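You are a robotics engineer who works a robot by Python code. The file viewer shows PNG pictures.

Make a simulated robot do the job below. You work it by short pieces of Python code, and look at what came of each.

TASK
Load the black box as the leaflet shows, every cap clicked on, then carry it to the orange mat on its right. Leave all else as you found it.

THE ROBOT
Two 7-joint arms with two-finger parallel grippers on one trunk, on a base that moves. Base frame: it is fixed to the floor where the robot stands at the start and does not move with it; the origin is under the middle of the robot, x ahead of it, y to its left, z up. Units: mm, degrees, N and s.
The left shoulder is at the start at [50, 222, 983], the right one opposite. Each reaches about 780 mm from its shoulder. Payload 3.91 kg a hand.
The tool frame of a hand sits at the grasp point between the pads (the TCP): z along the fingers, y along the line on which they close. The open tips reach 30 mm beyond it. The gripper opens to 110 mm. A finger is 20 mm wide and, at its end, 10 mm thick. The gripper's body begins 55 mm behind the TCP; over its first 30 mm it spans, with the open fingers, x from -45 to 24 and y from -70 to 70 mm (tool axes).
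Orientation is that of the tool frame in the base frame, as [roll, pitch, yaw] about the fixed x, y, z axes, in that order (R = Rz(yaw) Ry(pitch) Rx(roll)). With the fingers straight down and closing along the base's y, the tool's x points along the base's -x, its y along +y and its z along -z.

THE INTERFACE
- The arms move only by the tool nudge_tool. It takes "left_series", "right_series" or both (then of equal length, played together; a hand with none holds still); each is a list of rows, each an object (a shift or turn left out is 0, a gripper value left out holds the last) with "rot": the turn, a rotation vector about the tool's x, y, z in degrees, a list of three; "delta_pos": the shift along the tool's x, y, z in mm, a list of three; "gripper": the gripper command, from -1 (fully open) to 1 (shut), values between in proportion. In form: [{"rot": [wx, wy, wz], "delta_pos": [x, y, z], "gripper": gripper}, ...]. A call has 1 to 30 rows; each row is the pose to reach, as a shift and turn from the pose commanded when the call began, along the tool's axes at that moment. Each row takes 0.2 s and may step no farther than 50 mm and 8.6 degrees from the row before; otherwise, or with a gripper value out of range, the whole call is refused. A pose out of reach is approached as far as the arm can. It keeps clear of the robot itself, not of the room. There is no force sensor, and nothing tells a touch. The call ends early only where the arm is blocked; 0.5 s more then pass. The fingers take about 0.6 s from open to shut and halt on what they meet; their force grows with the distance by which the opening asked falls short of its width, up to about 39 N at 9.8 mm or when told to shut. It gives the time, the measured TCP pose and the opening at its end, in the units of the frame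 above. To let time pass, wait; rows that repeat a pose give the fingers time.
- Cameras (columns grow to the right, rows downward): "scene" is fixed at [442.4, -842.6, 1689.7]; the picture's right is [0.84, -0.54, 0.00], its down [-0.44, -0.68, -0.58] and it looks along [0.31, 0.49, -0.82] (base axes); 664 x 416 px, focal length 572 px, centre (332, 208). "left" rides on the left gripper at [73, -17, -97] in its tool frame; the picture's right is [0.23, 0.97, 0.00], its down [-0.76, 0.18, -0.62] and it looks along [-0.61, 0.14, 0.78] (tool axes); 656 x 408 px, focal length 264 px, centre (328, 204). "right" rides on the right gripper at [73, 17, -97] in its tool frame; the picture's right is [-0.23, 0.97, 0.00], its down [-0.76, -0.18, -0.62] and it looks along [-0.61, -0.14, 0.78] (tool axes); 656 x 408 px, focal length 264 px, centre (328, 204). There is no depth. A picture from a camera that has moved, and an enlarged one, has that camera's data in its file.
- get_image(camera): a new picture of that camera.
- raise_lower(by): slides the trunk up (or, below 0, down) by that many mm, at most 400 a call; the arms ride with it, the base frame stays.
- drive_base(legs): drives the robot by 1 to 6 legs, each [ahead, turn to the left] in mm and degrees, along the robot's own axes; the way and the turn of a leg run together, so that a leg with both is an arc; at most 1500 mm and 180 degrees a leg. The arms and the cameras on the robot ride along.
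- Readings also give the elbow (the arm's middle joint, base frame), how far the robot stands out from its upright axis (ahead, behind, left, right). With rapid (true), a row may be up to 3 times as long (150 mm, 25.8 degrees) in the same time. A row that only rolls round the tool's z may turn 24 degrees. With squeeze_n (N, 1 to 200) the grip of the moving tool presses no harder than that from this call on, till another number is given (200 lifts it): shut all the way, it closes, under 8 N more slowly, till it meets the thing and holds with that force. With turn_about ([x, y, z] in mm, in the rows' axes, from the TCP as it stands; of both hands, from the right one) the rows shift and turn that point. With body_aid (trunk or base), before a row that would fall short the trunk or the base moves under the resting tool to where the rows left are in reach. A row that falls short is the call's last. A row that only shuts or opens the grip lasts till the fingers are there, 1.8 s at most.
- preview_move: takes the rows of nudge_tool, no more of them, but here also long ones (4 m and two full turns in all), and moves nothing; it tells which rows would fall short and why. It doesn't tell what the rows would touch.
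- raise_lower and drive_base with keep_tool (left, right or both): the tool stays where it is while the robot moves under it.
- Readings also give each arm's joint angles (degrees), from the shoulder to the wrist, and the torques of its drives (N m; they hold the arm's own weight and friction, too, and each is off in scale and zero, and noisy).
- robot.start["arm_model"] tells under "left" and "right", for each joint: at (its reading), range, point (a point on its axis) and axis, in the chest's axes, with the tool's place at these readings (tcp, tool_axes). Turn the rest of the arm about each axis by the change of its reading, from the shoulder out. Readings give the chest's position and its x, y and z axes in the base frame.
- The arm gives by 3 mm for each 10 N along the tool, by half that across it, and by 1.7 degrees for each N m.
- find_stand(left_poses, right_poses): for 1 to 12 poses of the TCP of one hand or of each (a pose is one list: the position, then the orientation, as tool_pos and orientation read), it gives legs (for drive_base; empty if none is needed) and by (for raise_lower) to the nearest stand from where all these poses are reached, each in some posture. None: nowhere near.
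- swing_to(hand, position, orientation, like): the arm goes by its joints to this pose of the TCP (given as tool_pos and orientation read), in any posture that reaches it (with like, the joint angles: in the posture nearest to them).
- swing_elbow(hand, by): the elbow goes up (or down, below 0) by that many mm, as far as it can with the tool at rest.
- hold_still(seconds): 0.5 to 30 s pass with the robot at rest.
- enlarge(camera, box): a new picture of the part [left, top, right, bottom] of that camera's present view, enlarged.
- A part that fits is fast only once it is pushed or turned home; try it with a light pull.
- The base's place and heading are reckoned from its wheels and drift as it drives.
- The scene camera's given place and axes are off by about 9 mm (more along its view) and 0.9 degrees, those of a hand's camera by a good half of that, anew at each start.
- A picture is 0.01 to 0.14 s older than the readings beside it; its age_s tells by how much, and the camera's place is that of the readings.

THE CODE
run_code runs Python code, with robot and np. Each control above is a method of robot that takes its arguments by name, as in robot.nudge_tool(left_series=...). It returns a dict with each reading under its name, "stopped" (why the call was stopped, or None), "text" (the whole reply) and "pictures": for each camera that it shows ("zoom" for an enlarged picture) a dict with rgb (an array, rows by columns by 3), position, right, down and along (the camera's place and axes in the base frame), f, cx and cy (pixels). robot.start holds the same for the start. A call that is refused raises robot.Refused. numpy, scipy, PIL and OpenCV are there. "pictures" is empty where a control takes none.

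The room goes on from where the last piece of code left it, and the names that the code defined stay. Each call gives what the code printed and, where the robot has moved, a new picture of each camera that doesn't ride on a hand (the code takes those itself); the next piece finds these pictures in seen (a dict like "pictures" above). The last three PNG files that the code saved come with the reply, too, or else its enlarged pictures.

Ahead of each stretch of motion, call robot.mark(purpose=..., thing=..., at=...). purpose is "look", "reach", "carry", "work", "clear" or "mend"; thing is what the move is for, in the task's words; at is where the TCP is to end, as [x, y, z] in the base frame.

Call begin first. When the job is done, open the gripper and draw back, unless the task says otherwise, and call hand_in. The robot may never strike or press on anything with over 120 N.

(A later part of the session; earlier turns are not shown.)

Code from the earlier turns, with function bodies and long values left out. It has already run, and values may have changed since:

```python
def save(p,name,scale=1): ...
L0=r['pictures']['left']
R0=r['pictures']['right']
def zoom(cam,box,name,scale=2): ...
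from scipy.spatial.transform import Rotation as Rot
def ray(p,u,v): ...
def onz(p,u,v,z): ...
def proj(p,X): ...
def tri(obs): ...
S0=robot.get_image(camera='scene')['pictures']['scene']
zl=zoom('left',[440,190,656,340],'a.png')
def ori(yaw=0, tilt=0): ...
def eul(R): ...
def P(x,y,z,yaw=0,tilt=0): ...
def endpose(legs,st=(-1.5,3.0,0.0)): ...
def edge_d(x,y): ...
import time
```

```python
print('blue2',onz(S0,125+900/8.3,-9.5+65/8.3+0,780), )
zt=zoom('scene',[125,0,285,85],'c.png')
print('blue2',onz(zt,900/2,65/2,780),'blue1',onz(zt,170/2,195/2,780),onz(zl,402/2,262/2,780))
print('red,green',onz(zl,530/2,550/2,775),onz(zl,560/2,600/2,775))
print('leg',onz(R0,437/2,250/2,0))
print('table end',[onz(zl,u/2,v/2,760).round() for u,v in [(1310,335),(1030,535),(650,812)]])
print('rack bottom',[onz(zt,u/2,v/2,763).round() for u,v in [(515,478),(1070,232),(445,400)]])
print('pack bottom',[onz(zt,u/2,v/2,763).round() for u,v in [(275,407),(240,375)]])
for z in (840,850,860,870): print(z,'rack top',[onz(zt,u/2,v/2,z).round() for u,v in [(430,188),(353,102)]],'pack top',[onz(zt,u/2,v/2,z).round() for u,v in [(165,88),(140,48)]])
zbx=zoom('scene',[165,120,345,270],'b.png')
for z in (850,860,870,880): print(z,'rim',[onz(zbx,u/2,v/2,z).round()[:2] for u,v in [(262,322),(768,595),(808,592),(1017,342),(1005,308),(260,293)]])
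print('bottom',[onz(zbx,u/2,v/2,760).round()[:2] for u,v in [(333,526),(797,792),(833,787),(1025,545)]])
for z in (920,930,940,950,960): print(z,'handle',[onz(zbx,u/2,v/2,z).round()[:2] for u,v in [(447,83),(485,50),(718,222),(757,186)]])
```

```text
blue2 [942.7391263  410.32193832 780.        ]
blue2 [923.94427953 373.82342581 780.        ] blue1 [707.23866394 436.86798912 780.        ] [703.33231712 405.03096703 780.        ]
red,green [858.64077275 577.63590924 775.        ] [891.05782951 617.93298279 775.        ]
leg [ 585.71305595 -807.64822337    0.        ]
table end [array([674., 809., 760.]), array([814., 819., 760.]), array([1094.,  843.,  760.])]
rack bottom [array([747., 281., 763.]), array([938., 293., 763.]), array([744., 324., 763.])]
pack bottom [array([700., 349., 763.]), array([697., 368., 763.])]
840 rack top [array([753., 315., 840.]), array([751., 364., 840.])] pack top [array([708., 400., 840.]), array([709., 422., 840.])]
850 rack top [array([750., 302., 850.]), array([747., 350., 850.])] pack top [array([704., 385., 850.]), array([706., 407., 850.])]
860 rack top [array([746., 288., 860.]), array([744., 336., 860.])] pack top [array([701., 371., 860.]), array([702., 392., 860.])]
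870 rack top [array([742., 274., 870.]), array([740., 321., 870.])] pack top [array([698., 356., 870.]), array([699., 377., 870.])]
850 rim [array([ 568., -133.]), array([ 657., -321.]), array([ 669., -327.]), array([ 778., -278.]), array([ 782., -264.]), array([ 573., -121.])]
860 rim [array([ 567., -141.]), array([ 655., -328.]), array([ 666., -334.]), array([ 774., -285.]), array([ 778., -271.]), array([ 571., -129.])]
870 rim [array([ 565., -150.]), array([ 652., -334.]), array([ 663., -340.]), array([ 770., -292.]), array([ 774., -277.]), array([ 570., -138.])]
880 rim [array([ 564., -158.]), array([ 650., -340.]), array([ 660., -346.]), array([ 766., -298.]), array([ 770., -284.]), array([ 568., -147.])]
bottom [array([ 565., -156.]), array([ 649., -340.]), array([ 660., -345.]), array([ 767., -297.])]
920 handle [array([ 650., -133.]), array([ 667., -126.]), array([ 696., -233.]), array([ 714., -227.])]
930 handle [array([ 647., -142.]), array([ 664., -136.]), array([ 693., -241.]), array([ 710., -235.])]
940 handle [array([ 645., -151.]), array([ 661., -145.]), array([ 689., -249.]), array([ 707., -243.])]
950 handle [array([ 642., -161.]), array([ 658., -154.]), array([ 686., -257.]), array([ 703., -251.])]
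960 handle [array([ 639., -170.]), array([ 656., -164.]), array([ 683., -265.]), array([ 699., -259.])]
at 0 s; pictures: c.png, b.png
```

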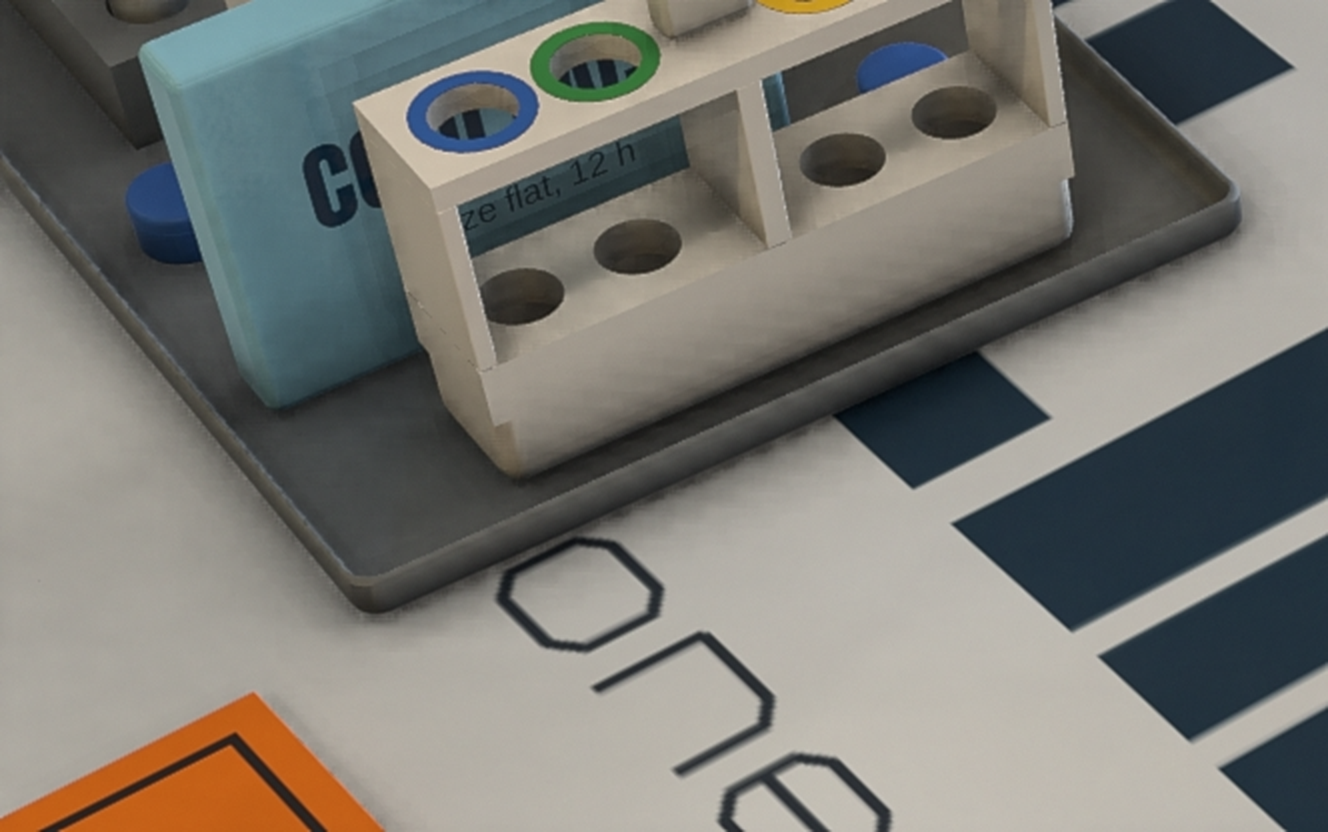

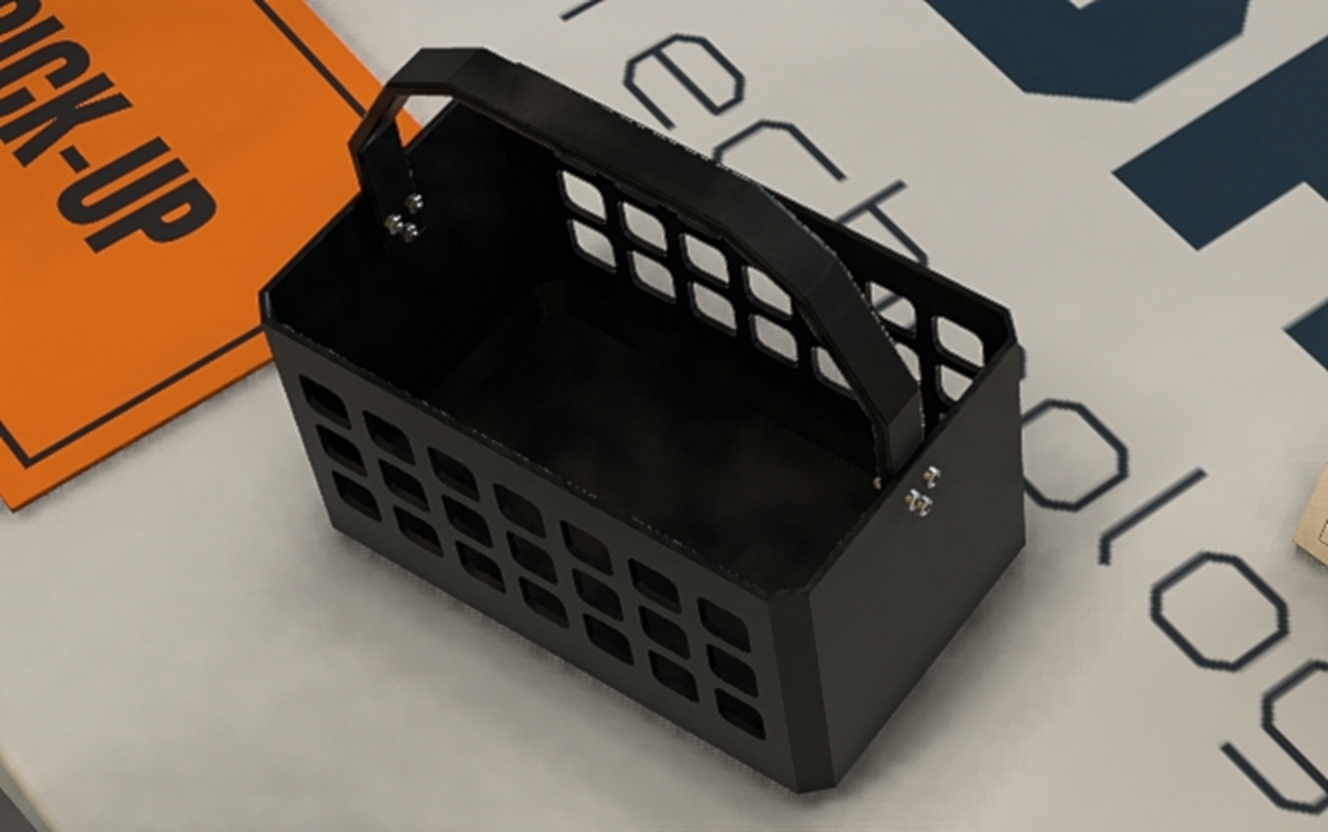

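```python
ST=dict(robot.start)
def upd(r):
    for k,v in r.items():
        if k not in('pictures','text'): ST[k]=v
    return r
def show(r,keys=('stopped','time','left_tool_pos','left_orientation','left_width','left_joint angles','right_tool_pos','right_orientation','right_width','robot x, y, heading','chest position')):
    print({k:r.get(k) for k in keys})
PICS=[]
def snap(cam,name=None,scale=2,tag=''):
    r=robot.get_image(camera=cam); p=dict(r['pictures'][cam]); p['cam']=cam; p['tag']=tag
    if cam!='scene':
        p['tp']=np.array(ST[cam+'_tool_pos']); p['to']=np.array(ST[cam+'_orientation']); p['w']=ST[cam+'_width']
    p['base']=ST['robot x, y, heading']; p['i']=len(PICS); PICS.append(p)
    if name: save(p,name,scale)
    return p
robot.mark(purpose='reach',thing='black box',at=[667,-221,965])
r=upd(robot.raise_lower(by=130)); show(r)
r=upd(robot.drive_base(legs=[[0,55.3],[319,0],[0,-55.3]])); print(r['text'])
L1=snap('left','l.png'); R1=snap('right','r.png')
```

```text
{'stopped': None, 'time': 2.1, 'left_tool_pos': [478.8, 24.8, 1177.6], 'left_orientation': [-180.0, -0.1, -180.0], 'left_width': 109.8, 'left_joint angles': [116.5, 5.3, -81.3, 55.4, -73.2, 113.4, -124.4], 'right_tool_pos': [349.1, -292.7, 1078.0], 'right_orientation': [180.0, 0.1, -179.9], 'right_width': 110.1, 'robot x, y, heading': [-1.5, 3.0, 0.0], 'chest position': [0.5, 0.2, 1112.5]}
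time: 9.3
left_tool_pos: [647.8, 302.4, 1178.2]
left_orientation: [-179.9, 0.1, -178.0]
left_width: 109.8
left_joint angles: [116.5, 5.2, -81.2, 55.3, -73.2, 113.5, -124.3]
left_joint torques: [13.59, 2.01, 4.27, -0.95, -0.01, -0.12, 0.11]
left_elbow: [481.1, 502.5, 1249.6]
right_tool_pos: [529.7, -18.7, 1078.3]
right_orientation: [-180.0, 0.0, -178.0]
right_width: 110.1
right_joint angles: [99.0, 66.9, -68.1, 115.7, -72.4, 115.2, -126.6]
right_joint torques: [8.08, -1.22, 4.52, -1.09, -0.06, 0.1, 0.01]
right_elbow: [366.8, -219.9, 1141.4]
trunk travel left (down, up): [-355.0, 128.0]
robot x, y, heading: [168.5, 264.4, 1.9]
stands out: [526.0, 293.0, 298.0, 556.0]
chest position: [169.1, 262.8, 1113.0]
chest axes: [[0.9995, 0.0324, -0.0001], [-0.0324, 0.9995, -0.0003], [0.0001, 0.0003, 1.0]]
at 9 s; pictures: scene, l.png, r.png
```

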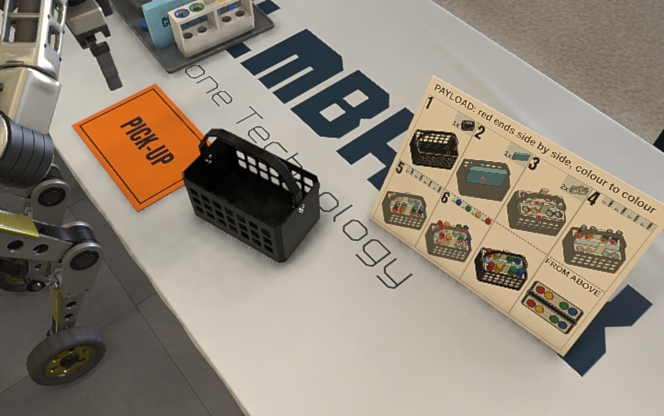

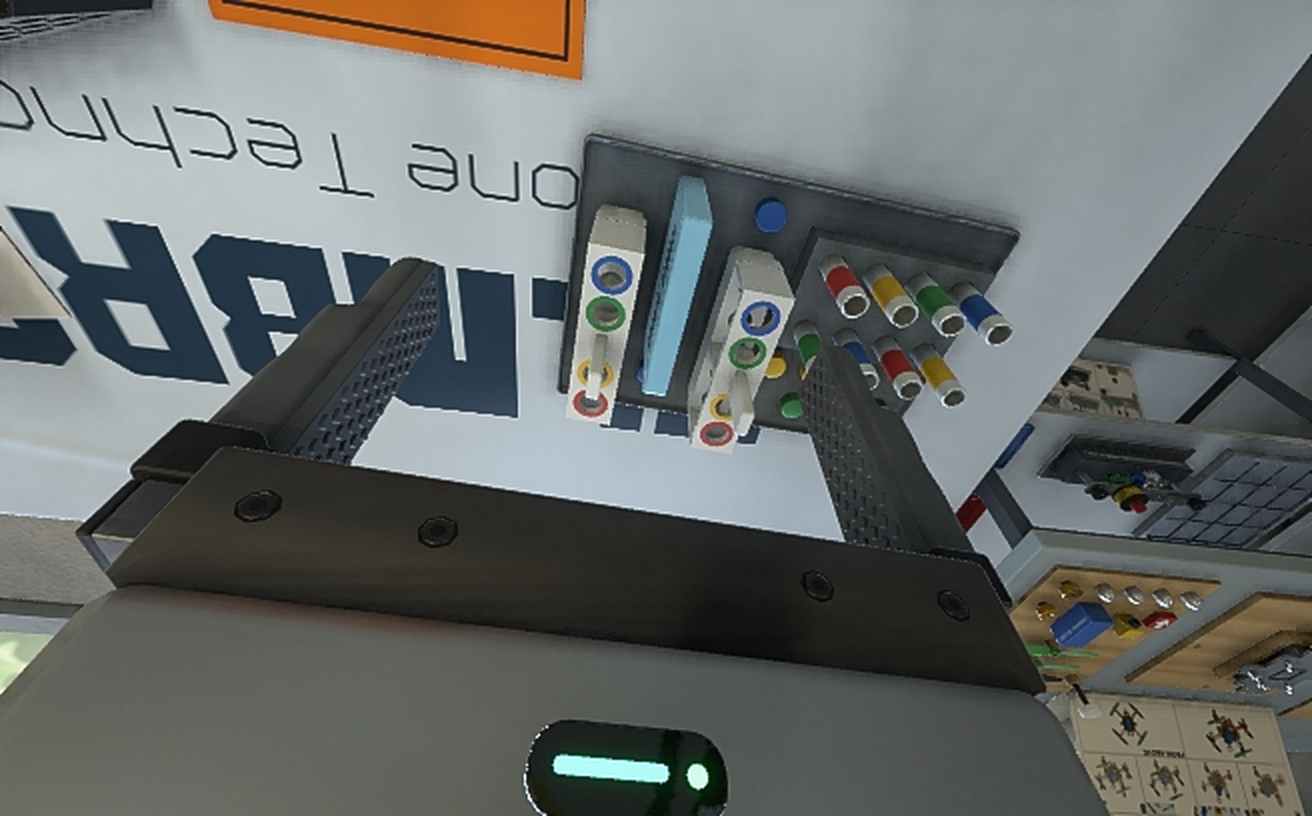

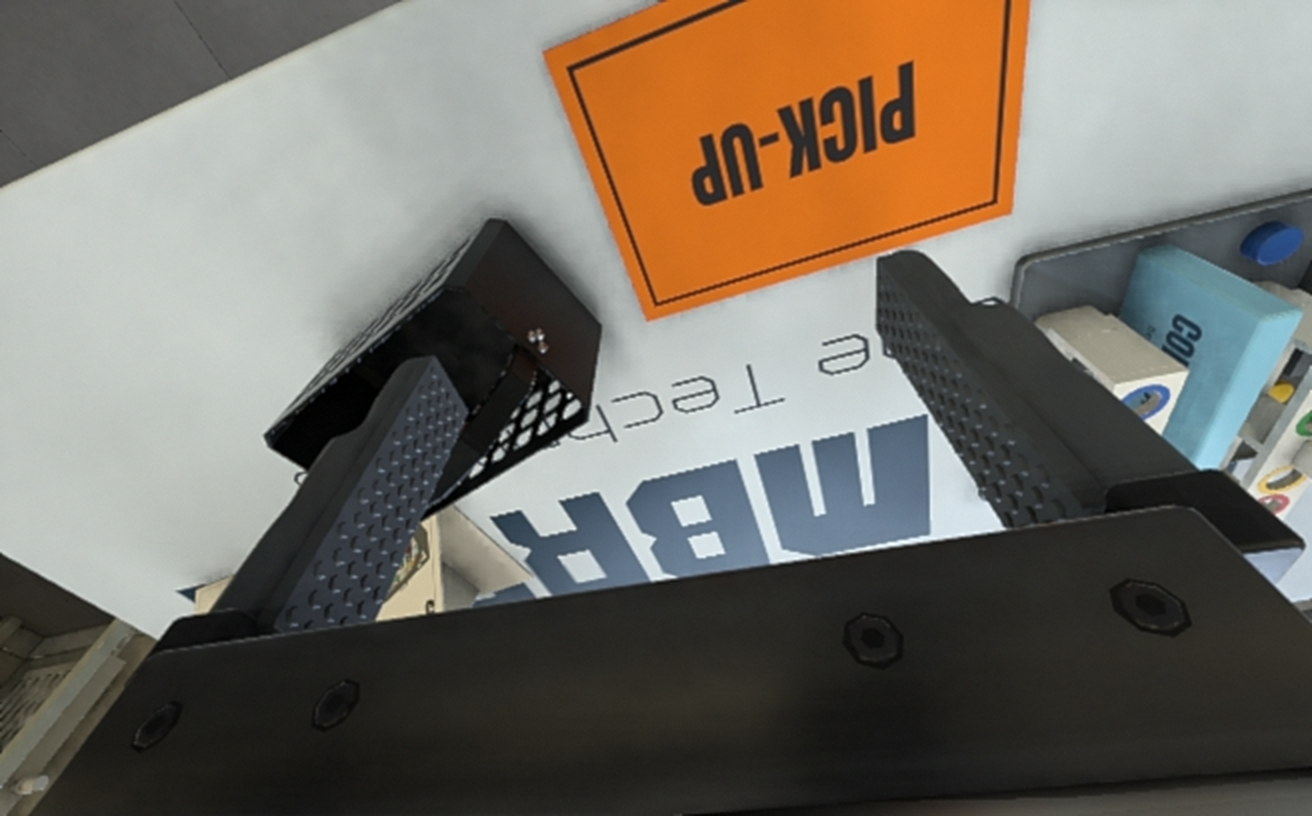

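```python
def zsnap(cam,box,name=None,scale=2,tag=''):
    r=robot.enlarge(camera=cam,box=[int(b) for b in box]); p=dict(r['pictures']['zoom']); p['cam']=cam; p['tag']=tag
    if cam!='scene':
        p['tp']=np.array(ST[cam+'_tool_pos']); p['to']=np.array(ST[cam+'_orientation']); p['w']=ST[cam+'_width']
    p['base']=ST['robot x, y, heading']; p['i']=len(PICS); PICS.append(p)
    if name: save(p,name,scale)
    return p
L1z=zsnap('left',[265,60,525,230],'a.png')
R1z=zsnap('right',[110,95,330,270],'b.png')
print({k:v for k,v in L1z.items() if k!='rgb'})
```

```text
{'position': array([ 575.3,  283.7, 1276.4]), 'right': array([-2.601e-01,  9.656e-01, -7.000e-04]), 'down': array([0.7547, 0.2039, 0.6236]), 'along': array([ 0.6023,  0.1617, -0.7818]), 'f': 633.4, 'cx': 167.2, 'cy': 345.6, 'age_s': 0.041, 'cam': 'left', 'tag': '', 'tp': array([ 647.8,  302.4, 1178.2]), 'to': array([-1.799e+02,  1.000e-01, -1.780e+02]), 'w': 109.8, 'base': [168.5, 264.4, 1.9], 'i': 2}
at 9 s; pictures: a.png, b.png
```

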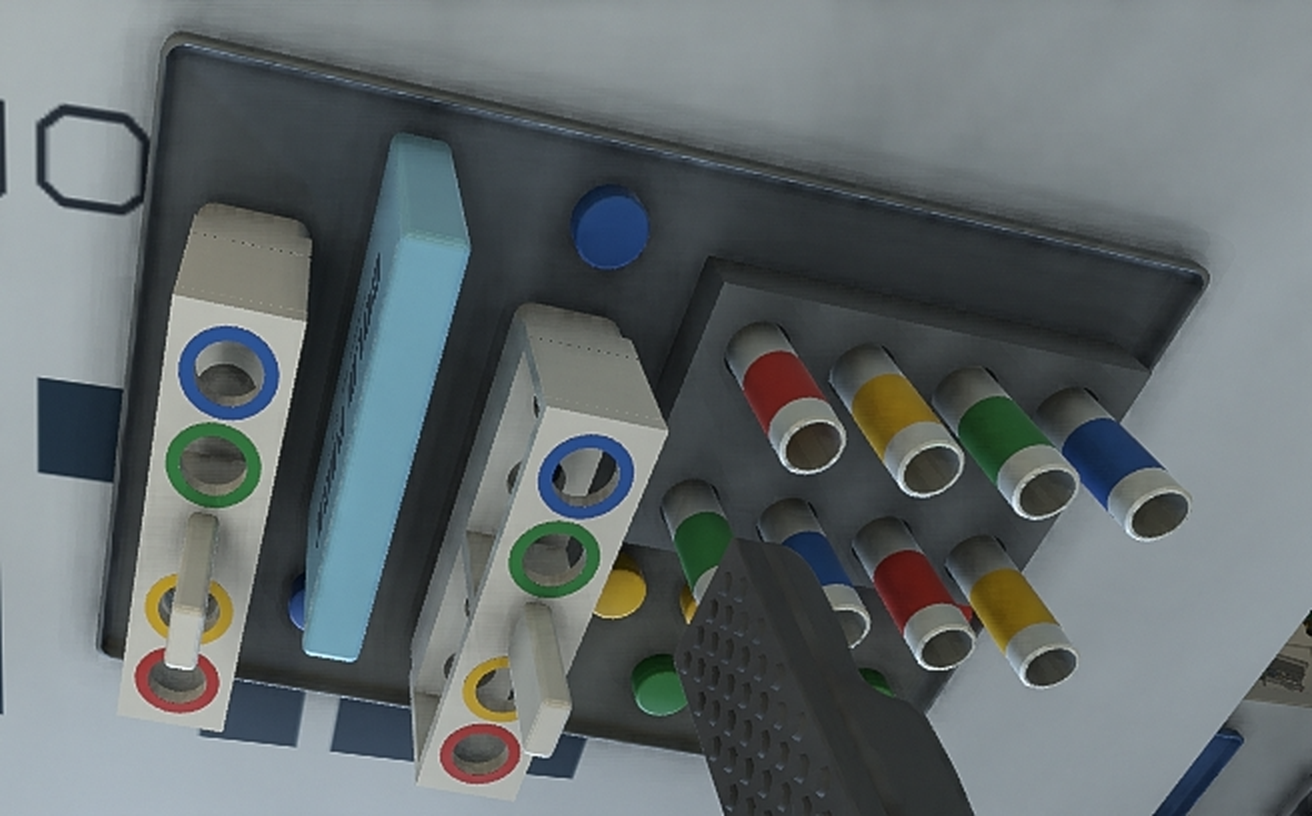

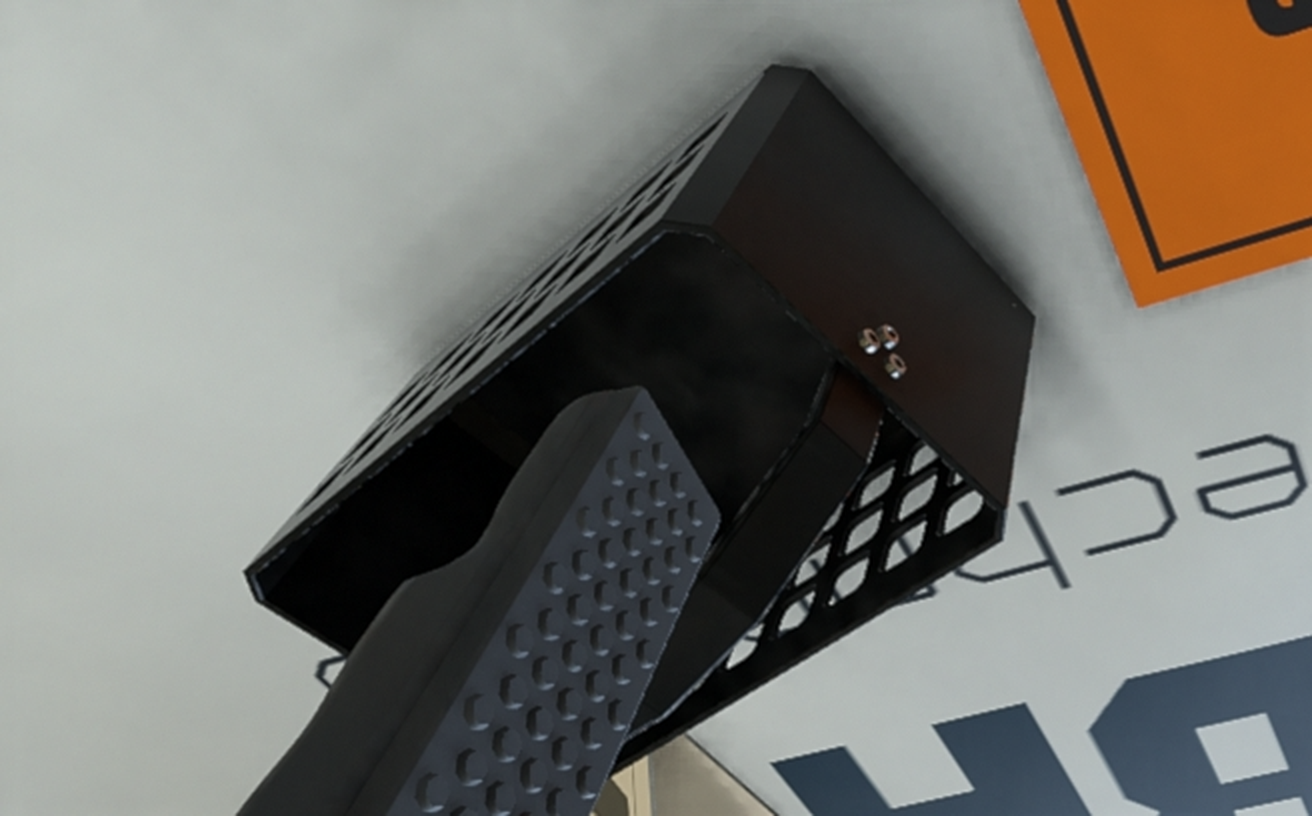

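```python
def oz(p,pts,z,s=2): return [onz(p,u/s,v/s,z).round(0)[:2].tolist() for u,v in pts]
print('mat R1',oz(R1,[(543,52),(647,321),(1012,213)],760),'L1',oz(L1,[(215,18),(582,79)],760))
print('box R1 bottom',oz(R1z,[(768,68),(810,69),(1035,317)],760))
for z in (870,875,880): print(z,'rim',oz(R1z,[(668,220),(716,226),(1003,508),(1002,541),(245,570),(257,600)],z))
print('tray',oz(L1z,[(165,35),(1210,270),(98,655)],770))
print('caps',oz(L1z,[(610,232),(617,592),(660,688),(310,607),(712,600),(870,690),(950,620)],780))
for z in (860,870): print(z,'rack1',oz(L1z,[(229,373),(213,465),(189,608),(177,680)],z),'rack2',oz(L1z,[(586,476),(554,559),(503,689),(480,753)],z),'pack',oz(L1z,[(402,236),(470,248),(305,655),(357,660)],z))
print('rack bottoms',oz(L1z,[(205,203),(300,218),(522,302),(612,318)],763),'pack',oz(L1z,[(396,134),(448,142)],763))
for z in (880,890,900): print(z,'tubes',oz(L1z,[(814,446),(930,468),(1044,491),(1157,514),(945,646),(1047,664)],z))
print('tube stand',oz(L1z,[(757,352),(863,374),(966,395),(1068,416),(884,543)],795))
print(tri([(zl,673/2,551/2),(L1z,814/2,446/2)]),tri([(zl,1024/2,595/2),(L1z,1157/2,514/2)]))
```

```text
mat R1 [[473.0, -83.0], [682.0, -57.0], [644.0, 242.0]] L1 [[684.0, -47.0], [650.0, 239.0]]
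box R1 bottom [[569.0, -161.0], [572.0, -148.0], [679.0, -97.0]]
870 rim [[572.0, -162.0], [577.0, -150.0], [686.0, -101.0], [699.0, -105.0], [662.0, -355.0], [675.0, -360.0]]
875 rim [[570.0, -160.0], [575.0, -148.0], [682.0, -99.0], [695.0, -103.0], [659.0, -349.0], [671.0, -354.0]]
880 rim [[569.0, -157.0], [573.0, -145.0], [678.0, -98.0], [691.0, -101.0], [655.0, -344.0], [668.0, -348.0]]
tray [[688.0, 250.0], [663.0, 673.0], [974.0, 268.0]]
caps [[709.0, 430.0], [865.0, 499.0], [913.0, 543.0], [911.0, 362.0], [858.0, 545.0], [887.0, 645.0], [839.0, 660.0]]
860 rack1 [[768.0, 297.0], [805.0, 299.0], [870.0, 303.0], [907.0, 305.0]] rack2 [[773.0, 433.0], [811.0, 435.0], [877.0, 438.0], [913.0, 440.0]] pack [[707.0, 342.0], [705.0, 364.0], [881.0, 353.0], [878.0, 375.0]]
870 rack1 [[763.0, 297.0], [799.0, 299.0], [863.0, 302.0], [899.0, 304.0]] rack2 [[769.0, 430.0], [805.0, 431.0], [869.0, 434.0], [905.0, 437.0]] pack [[703.0, 340.0], [701.0, 362.0], [874.0, 352.0], [871.0, 372.0]]
rack bottoms [[745.0, 276.0], [741.0, 314.0], [750.0, 411.0], [747.0, 450.0]] pack [[701.0, 342.0], [698.0, 362.0]]
880 tubes [[732.0, 498.0], [730.0, 541.0], [727.0, 585.0], [725.0, 630.0], [797.0, 589.0], [794.0, 633.0]]
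890 tubes [[728.0, 492.0], [726.0, 535.0], [723.0, 578.0], [721.0, 622.0], [791.0, 581.0], [789.0, 624.0]]
900 tubes [[724.0, 487.0], [722.0, 528.0], [719.0, 570.0], [717.0, 613.0], [786.0, 574.0], [783.0, 615.0]]
tube stand [[734.0, 501.0], [732.0, 547.0], [729.0, 593.0], [726.0, 639.0], [801.0, 597.0]]
(array([747.1, 509.1, 854. ]), [5.2, 5.2]) (array([736.9, 645.4, 859.1]), [5.2, 5.2])
at 9 s; pictures: none, as the robot has not moved
```

```python
from scipy.spatial.transform import Slerp
def cur(h): return np.array(ST[h+'_tool_pos'],float), Rot.from_euler('xyz',ST[h+'_orientation'],degrees=True)
GR={'left':-1.,'right':-1.}
def gw(w): return float(np.clip(1-w/55.,-1,1))
def W(p,R=None,w=None,v=42,r=40): return dict(p=np.array(p,float),R=R,w=w,v=v,r=r)
def make_rows(h,wps,start=None,wmax=8.0):
    p0,R0=start if start is not None else cur(h)
    pts=[p0];Rs=[R0];gs=[GR[h]];vs=[wps[0]['v']];rs=[0]
    for q in wps:
        pts.append(q['p']);Rs.append(q['R'] if q['R'] is not None else Rs[-1]);gs.append(gw(q['w']) if q['w'] is not None else gs[-1]);vs.append(q['v']);rs.append(q['r'])
    n=len(pts)-1; pts=np.array(pts)
    sl=Slerp(np.arange(n+1),Rot.concatenate(Rs))
    t=np.linspace(0,n,200*n+1)
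    Pp=np.stack([np.interp(t,np.arange(n+1),pts[:,k]) for k in range(3)],1)
    Ls=np.linalg.norm(np.diff(pts,axis=0),axis=1)
    for i in range(1,n):
        if rs[i]<=0 or Ls[i-1]<1e-6 or Ls[i]<1e-6: continue
        a=min(rs[i]/Ls[i-1],.5); b=min(rs[i]/Ls[i],.5)
        A=pts[i]+(pts[i-1]-pts[i])*a; B=pts[i]+(pts[i+1]-pts[i])*b
        m=(t>=i-a)&(t<=i+b); s=np.where(t[m]<i,.5*(t[m]-(i-a))/a,.5+.5*(t[m]-i)/b)[:,None]
        Pp[m]=(1-s)**2*A+2*s*(1-s)*pts[i]+s**2*B
    RR=sl(t); G=np.interp(t,np.arange(n+1),gs)
    seg=np.minimum(((t[1:]+t[:-1])/2).astype(int),n-1)+1
    ds=np.linalg.norm(np.diff(Pp,axis=0),axis=1); dr=np.degrees((RR[:-1].inv()*RR[1:]).magnitude())
    c=np.maximum.reduce([ds/np.array(vs)[seg],dr/wmax,np.abs(np.diff(G))/.7])+1e-9
    C=np.r_[0,np.cumsum(c)]; T=C[-1]
    if T<=1: steps=np.ones(1)
    elif T<=2: steps=np.ones(2)
    else:
        N=int(np.ceil(T+.9)); steps=np.ones(N); steps[0]=.6; steps[-1]=.5
    cs=np.cumsum(steps)/steps.sum()*T
    tt=np.clip(np.interp(cs,C,t),0,n)
    out=[]
    for x in tt:
        out.append((np.array([np.interp(x,t,Pp[:,k]) for k in range(3)]),sl(x),float(np.interp(x,t,G))))
    return (p0,R0),out
def rel(start,poses):
    p0,R0=start
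    return [dict(delta_pos=[round(float(a),2) for a in R0.inv().apply(p-p0)],rot=[round(float(a),3) for a in (R0.inv()*R).as_rotvec(degrees=True)],gripper=round(g,3)) for p,R,g in poses]
CMD={}
def brief(h,r=None):
    r=r or ST; p,R=cur(h)
    m=R.as_matrix(); yaw=np.degrees(np.arctan2(m[1,1],m[0,1]))-90
    print(h,'t',r['time'],'stop',r.get('stopped'),'pos',ST[h+'_tool_pos'],'yaw %.1f'%((yaw+180)%360-180),'z-axis',m[:,2].round(3),'w',ST[h+'_width'],'\n   q',ST[h+'_joint angles'],'tau',ST[h+'_joint torques'],'chest z',ST['chest position'][2])
def go(h,wps,usecmd=False,pre=False,hold=0,quiet=False,wmax=8.0,**kw):
    st,poses=make_rows(h,wps,CMD[h] if usecmd else None,wmax)
    poses=poses+[poses[-1]]*hold
    if pre:
        r=robot.preview_move(**{h+'_series':rel(st,poses[:30])}); print(len(poses),'rows;',r['text']); return r
    while poses:
        part,poses=poses[:30],poses[30:]
        r=upd(robot.nudge_tool(**{h+'_series':rel(st,part)},**kw))
        st=part[-1][:2]; GR[h]=part[-1][2]; CMD[h]=st
        if r['stopped']: print('STOPPED',r['text']); raise RuntimeError('stopped')
    if not quiet: brief(h,r)
    return r
def grip(h,w,n=1,**kw):
    g=gw(w); r=upd(robot.nudge_tool(**{h+'_series':[dict(gripper=g)]*n},**kw)); GR[h]=g
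    print('grip',h,'w',ST[h+'_width'],'pos',ST[h+'_tool_pos'],r['stopped']); return r
robot.mark(purpose='reach',thing='black box',at=[675,-224,975])
wp=[W([675,-224,1070],ori(-65),w=60)]
go('right',wp,pre=True)
```

```text
10 rows; every row is in reach
at 9 s; pictures: scene
```

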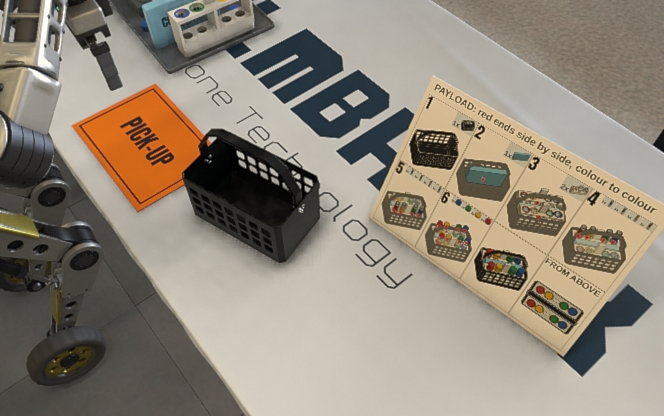

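```python
go('right',[W([675,-224,1060],ori(-65),w=70)])
R2=snap('right','r.png'); S2=zsnap('scene',[150,60,400,280],'s.png')
```

```text
right t 12.0 stop None pos [672.4, -223.9, 1060.5] yaw -65.0 z-axis [ 0.     0.004 -1.   ] w 70.8 
   q [102.5, 58.4, -80.3, 55.2, -96.2, 110.4, -116.9] tau [11.81, -2.22, 4.21, 0.8, 0.0, 0.12, -0.07] chest z 1112.9
at 12 s; pictures: scene, r.png, s.png
```

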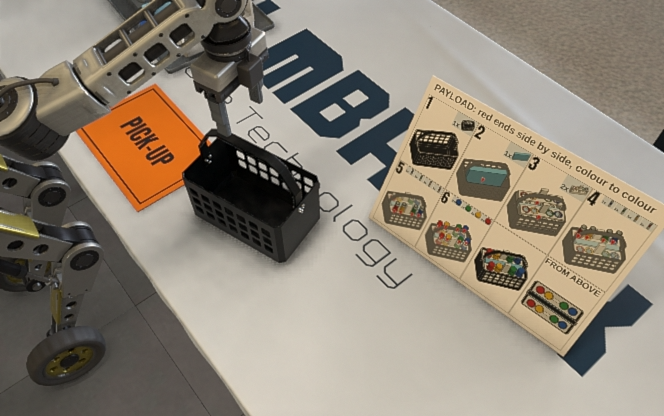

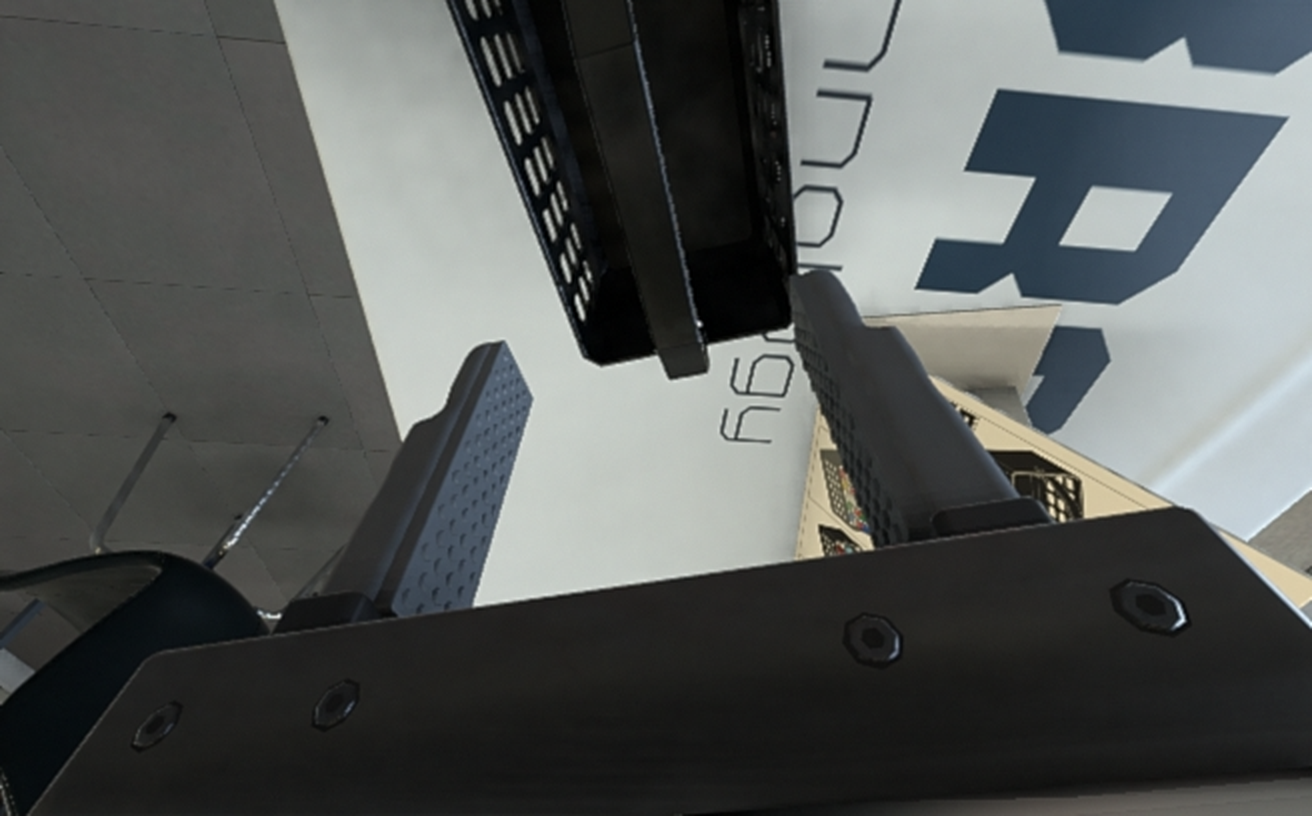

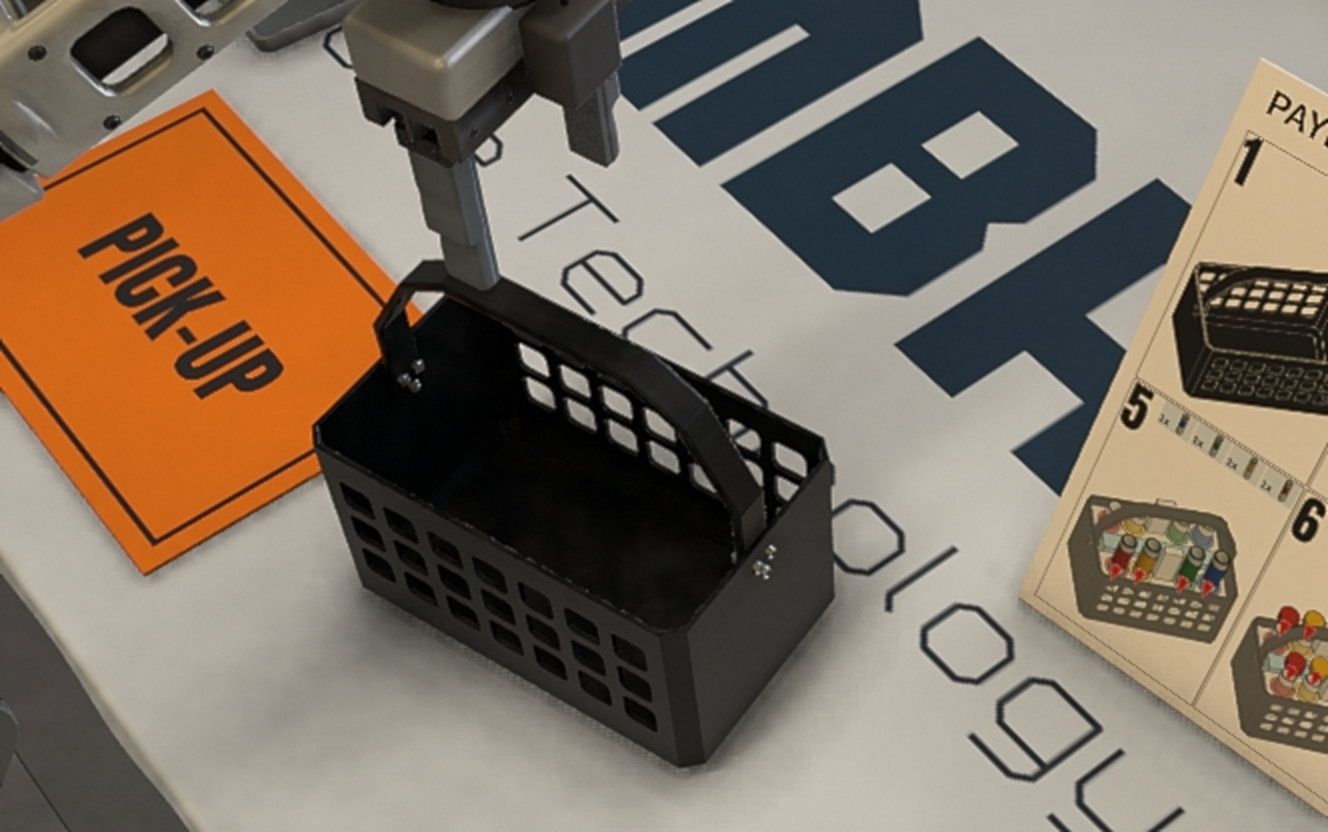

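```python
def gam(p,name,g=.5,scale=2):
    a=(255*(p['rgb']/255.)**g).astype(np.uint8); save(dict(rgb=a),name,scale)
R2z=zsnap('right',[170,0,480,195]); gam(R2z,'a.png')
gam(R1z,'b.png'); gam(zbx,'c.png')
```

```text
at 12 s; pictures: a.png, b.png, c.png
```

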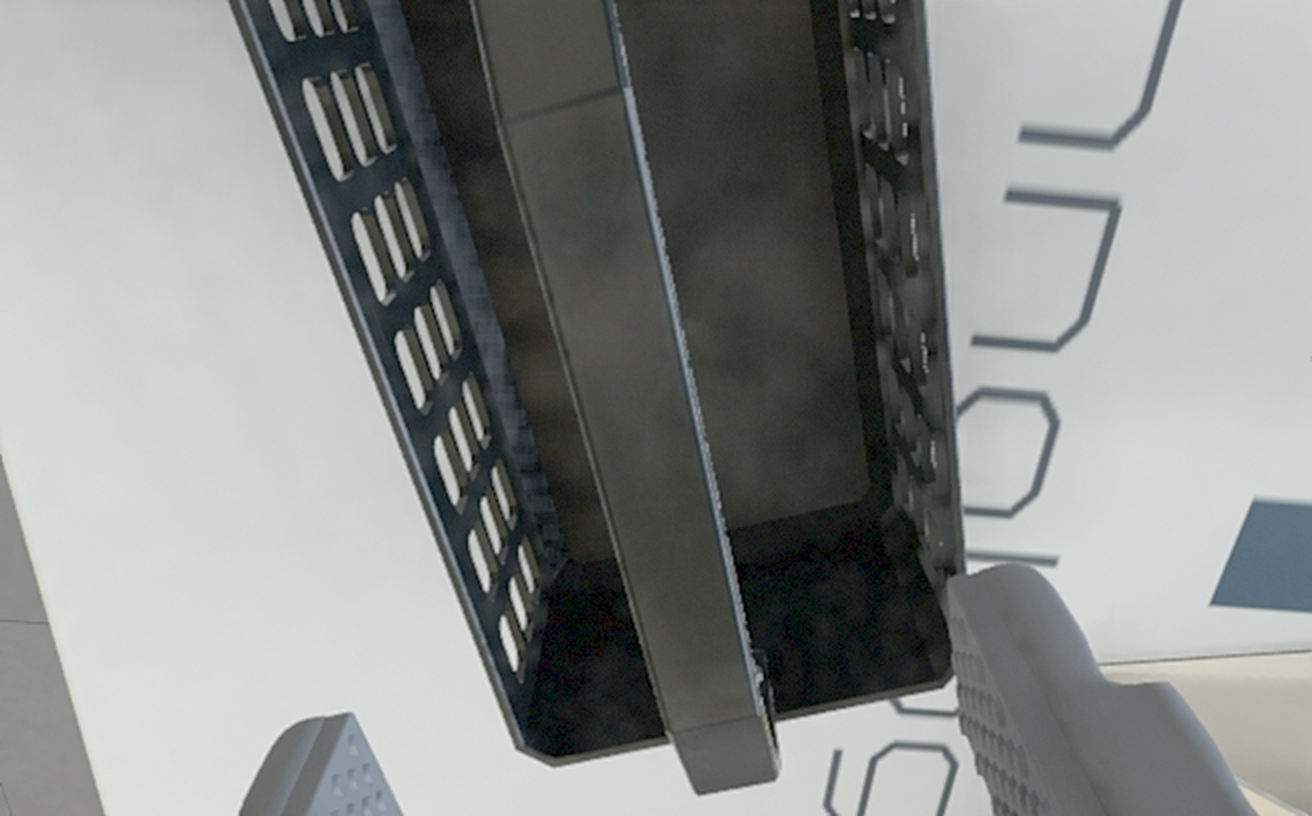

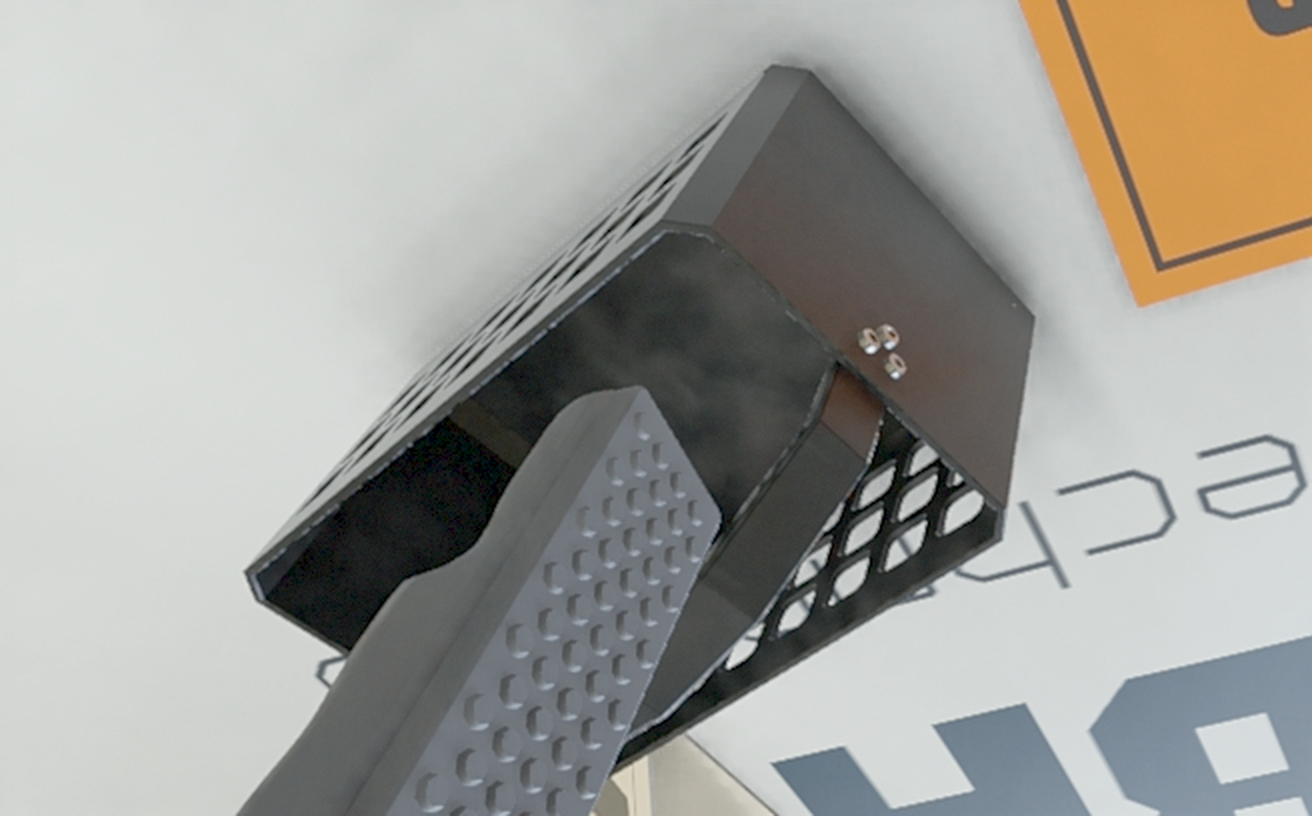

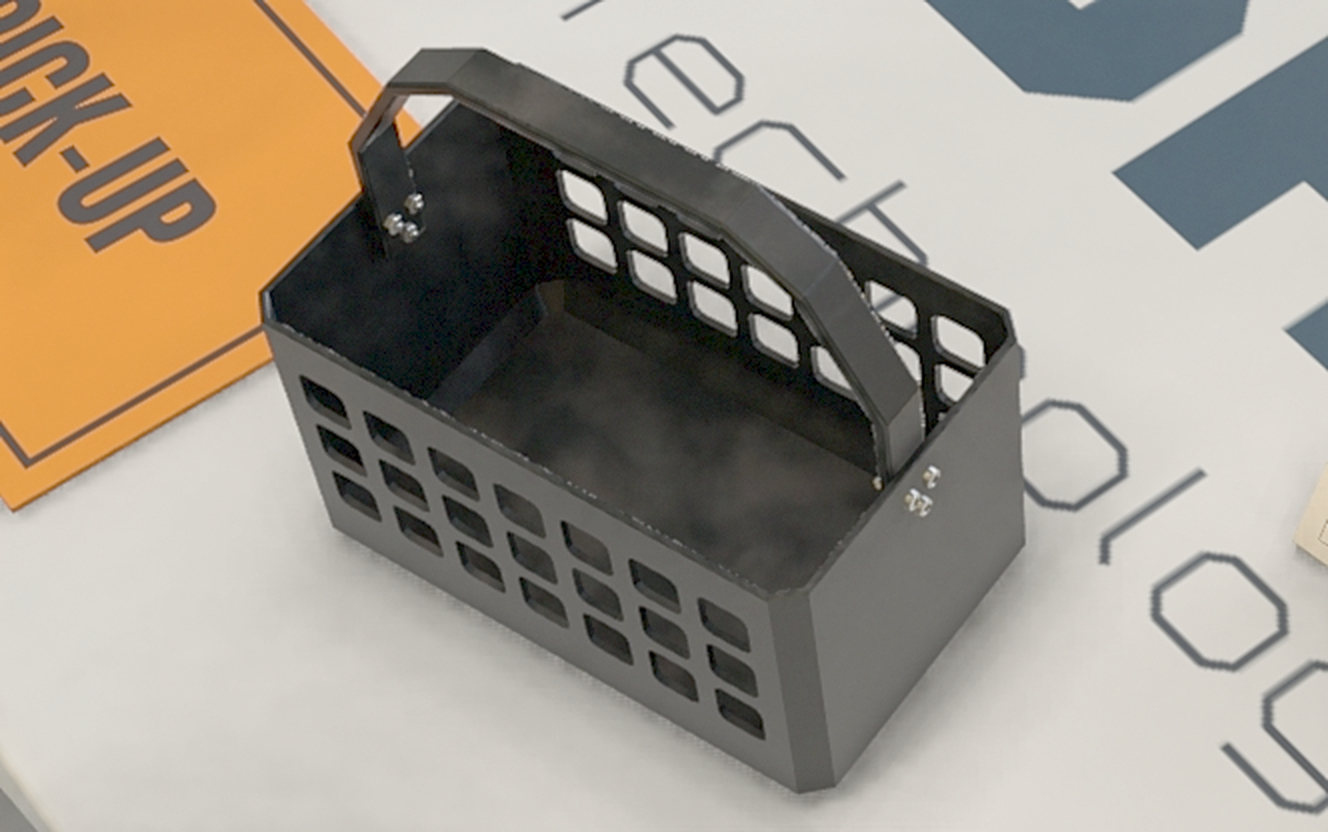

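```python
from scipy.optimize import least_squares
def camR(p): return np.stack([p['right'],p['down'],p['along']],1).astype(float)
def corr(p,e):
    q=dict(p); Rm=camR(p); U,_,Vt=np.linalg.svd(Rm); Rm=U@Vt
    q['position']=np.array(p['position'])+Rm@e[:3]; Rn=Rm@Rot.from_rotvec(np.radians(e[3:6])).as_matrix()
    q['right'],q['down'],q['along']=Rn.T; return q
names=['L','W','c','H','hw','a','Ht','a2','H2','a3','H3','x','y','yaw','z0']
x0=np.array([113,67,9,118,10,52,200,85,185,108,145,675,-224,-65,760.])
obsS=[((262,322),'-(L-c),-W,H'),((260,293),'-L,-(W-c),H'),((768,595),'L-c,-W,H'),((808,592),'L,-(W-c),H'),((1017,342),'L,W-c,H'),((1005,308),'L-c,W,H'),
((333,526),'-(L-c),-W,0'),((797,792),'L-c,-W,0'),((833,787),'L,-(W-c),0'),((1025,545),'L,W-c,0'),
((447,83),'-a,-hw,Ht'),((485,50),'-a,hw,Ht'),((718,222),'a,-hw,Ht'),((757,186),'a,hw,Ht'),((800,295),'a2,-hw,H2'),((838,258),'a2,hw,H2'),((388,83),'-a2,-hw,H2'),((420,49),'-a2,hw,H2'),((885,420),'a3,-hw,H3'),((920,385),'a3,hw,H3'),((350,143),'-a3,-hw,H3')]
obsR1=[((768,68),'-(L-c),-W,0'),((810,69),'-L,-(W-c),0'),((1035,317),'-L,W-c,0'),((668,220),'-(L-c),-W,H'),((716,226),'-L,-(W-c),H'),((1003,508),'-L,W-c,H'),((1002,541),'-(L-c),W,H'),((245,570),'L-c,-W,H'),((257,600),'L,-(W-c),H'),((822,420),'-a3,-hw,H3'),((868,462),'-a3,hw,H3'),((755,625),'-a2,hw,H2'),((662,720),'-a,hw,Ht')]
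obsR2=[((516,746),'L-c,-W,H'),((555,767),'L,-(W-c),H'),((944,686),'L,W-c,H'),((503,122),'-a,-hw,Ht'),((624,90),'-a,hw,Ht'),((668,735),'a,-hw,Ht'),((760,714),'a,hw,Ht'),((698,795),'a2,-hw,H2'),((775,778),'a2,hw,H2')]
def res(x):
    d=dict(zip(names,x)); eS=x[15:21]; eR=x[21:27]; out=[]
    Rz=Rot.from_euler('z',d['yaw'],degrees=True)
    for p,e,obs in((zbx,eS,obsS),(R1z,eR,obsR1),(R2z,eR,obsR2)):
        q=corr(p,e)
        for uv,ex in obs:
            X=Rz.apply(eval(ex,{},d))+[d['x'],d['y'],d['z0']]
            out+=list((proj(q,X)*2-uv)/2.5)
    out+=list(eS/[12,12,15,.9,.9,.9])+list(eR/[3,3,3,.4,.4,.4])
    return np.array(out)
s=least_squares(res,np.r_[x0,np.zeros(12)])
sd=np.sqrt(np.diag(np.linalg.inv(s.jac.T@s.jac)))
print({n:(round(v,1),round(e,1)) for n,v,e in zip(names,s.x,sd)}); print(s.x[15:].round(2)); print((s.fun*2.5).round(0))
```

```text
{'L': (np.float64(108.8), np.float64(1.2)), 'W': (np.float64(65.8), np.float64(0.8)), 'c': (np.float64(8.9), np.float64(0.3)), 'H': (np.float64(114.6), np.float64(1.7)), 'hw': (np.float64(8.7), np.float64(0.2)), 'a': (np.float64(51.3), np.float64(0.6)), 'Ht': (np.float64(202.4), np.float64(2.6)), 'a2': (np.float64(78.7), np.float64(0.9)), 'H2': (np.float64(186.2), np.float64(2.5)), 'a3': (np.float64(105.9), np.float64(1.2)), 'H3': (np.float64(142.4), np.float64(2.0)), 'x': (np.float64(671.0), np.float64(2.4)), 'y': (np.float64(-215.6), np.float64(1.3)), 'yaw': (np.float64(-64.9), np.float64(0.3)), 'z0': (np.float64(772.8), np.float64(5.8))}
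[ 5.87 -5.61 12.79  0.34 -0.42 -0.2   1.54  1.7   1.06 -0.18  0.11  0.14]
[ 1.  0. -0. -0. -1.  4.  0. -1. -2. -1.  2.  3.  0.  1.  0. -1.  2. -3.
 -2. -0.  1.  0. -1. -2.  3. -1. -1. -3.  1. -0. -3. -2. -1.  1.  3.  0.
  1.  4. -2.  0. -3.  1.  4. -3.  1.  2. -0. -0. -5.  1. -3.  2.  3. -0.
  1. -2. -0.  1. -0. -1. -1.  1.  0.  2.  2. -1.  1. -2. -0.  1. -1. -1.
 -2.  2.  0.  1.  0. -1.  3. -3. -2.  0.  0.  0.  0.  2.  1. -1.  2.  1.
 -1. -1.  1.  1.  1. -1.  1.  1.]
at 12 s; pictures: none, as the robot has not moved
```

```python
BX=dict(zip(names,s.x))
robot.mark(purpose='reach',thing='black box',at=[671.5,-217,977])
go('right',[W([671.5,-217,1020],ori(-65),w=50,v=30,r=20),W([671.5,-217,977],w=45,v=25)])
R3=zsnap('right',[170,0,480,260]); gam(R3,'a.png')
grip('right',0)
R4=zsnap('right',[170,0,480,260]); gam(R4,'b.png')
S3=zsnap('scene',[165,90,345,270],'s.png')
```

```text
right t 13.6 stop None pos [672.2, -217.8, 977.4] yaw -65.1 z-axis [-0.001  0.002 -1.   ] w 44.4 
   q [91.7, 63.0, -80.9, 63.7, -94.1, 99.8, -112.7] tau [11.77, -0.38, 5.08, 0.68, -0.02, 0.0, -0.02] chest z 1112.9
grip right w 19.6 pos [672.3, -217.7, 977.7] None
at 14 s; pictures: scene, a.png, b.png, s.png
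```

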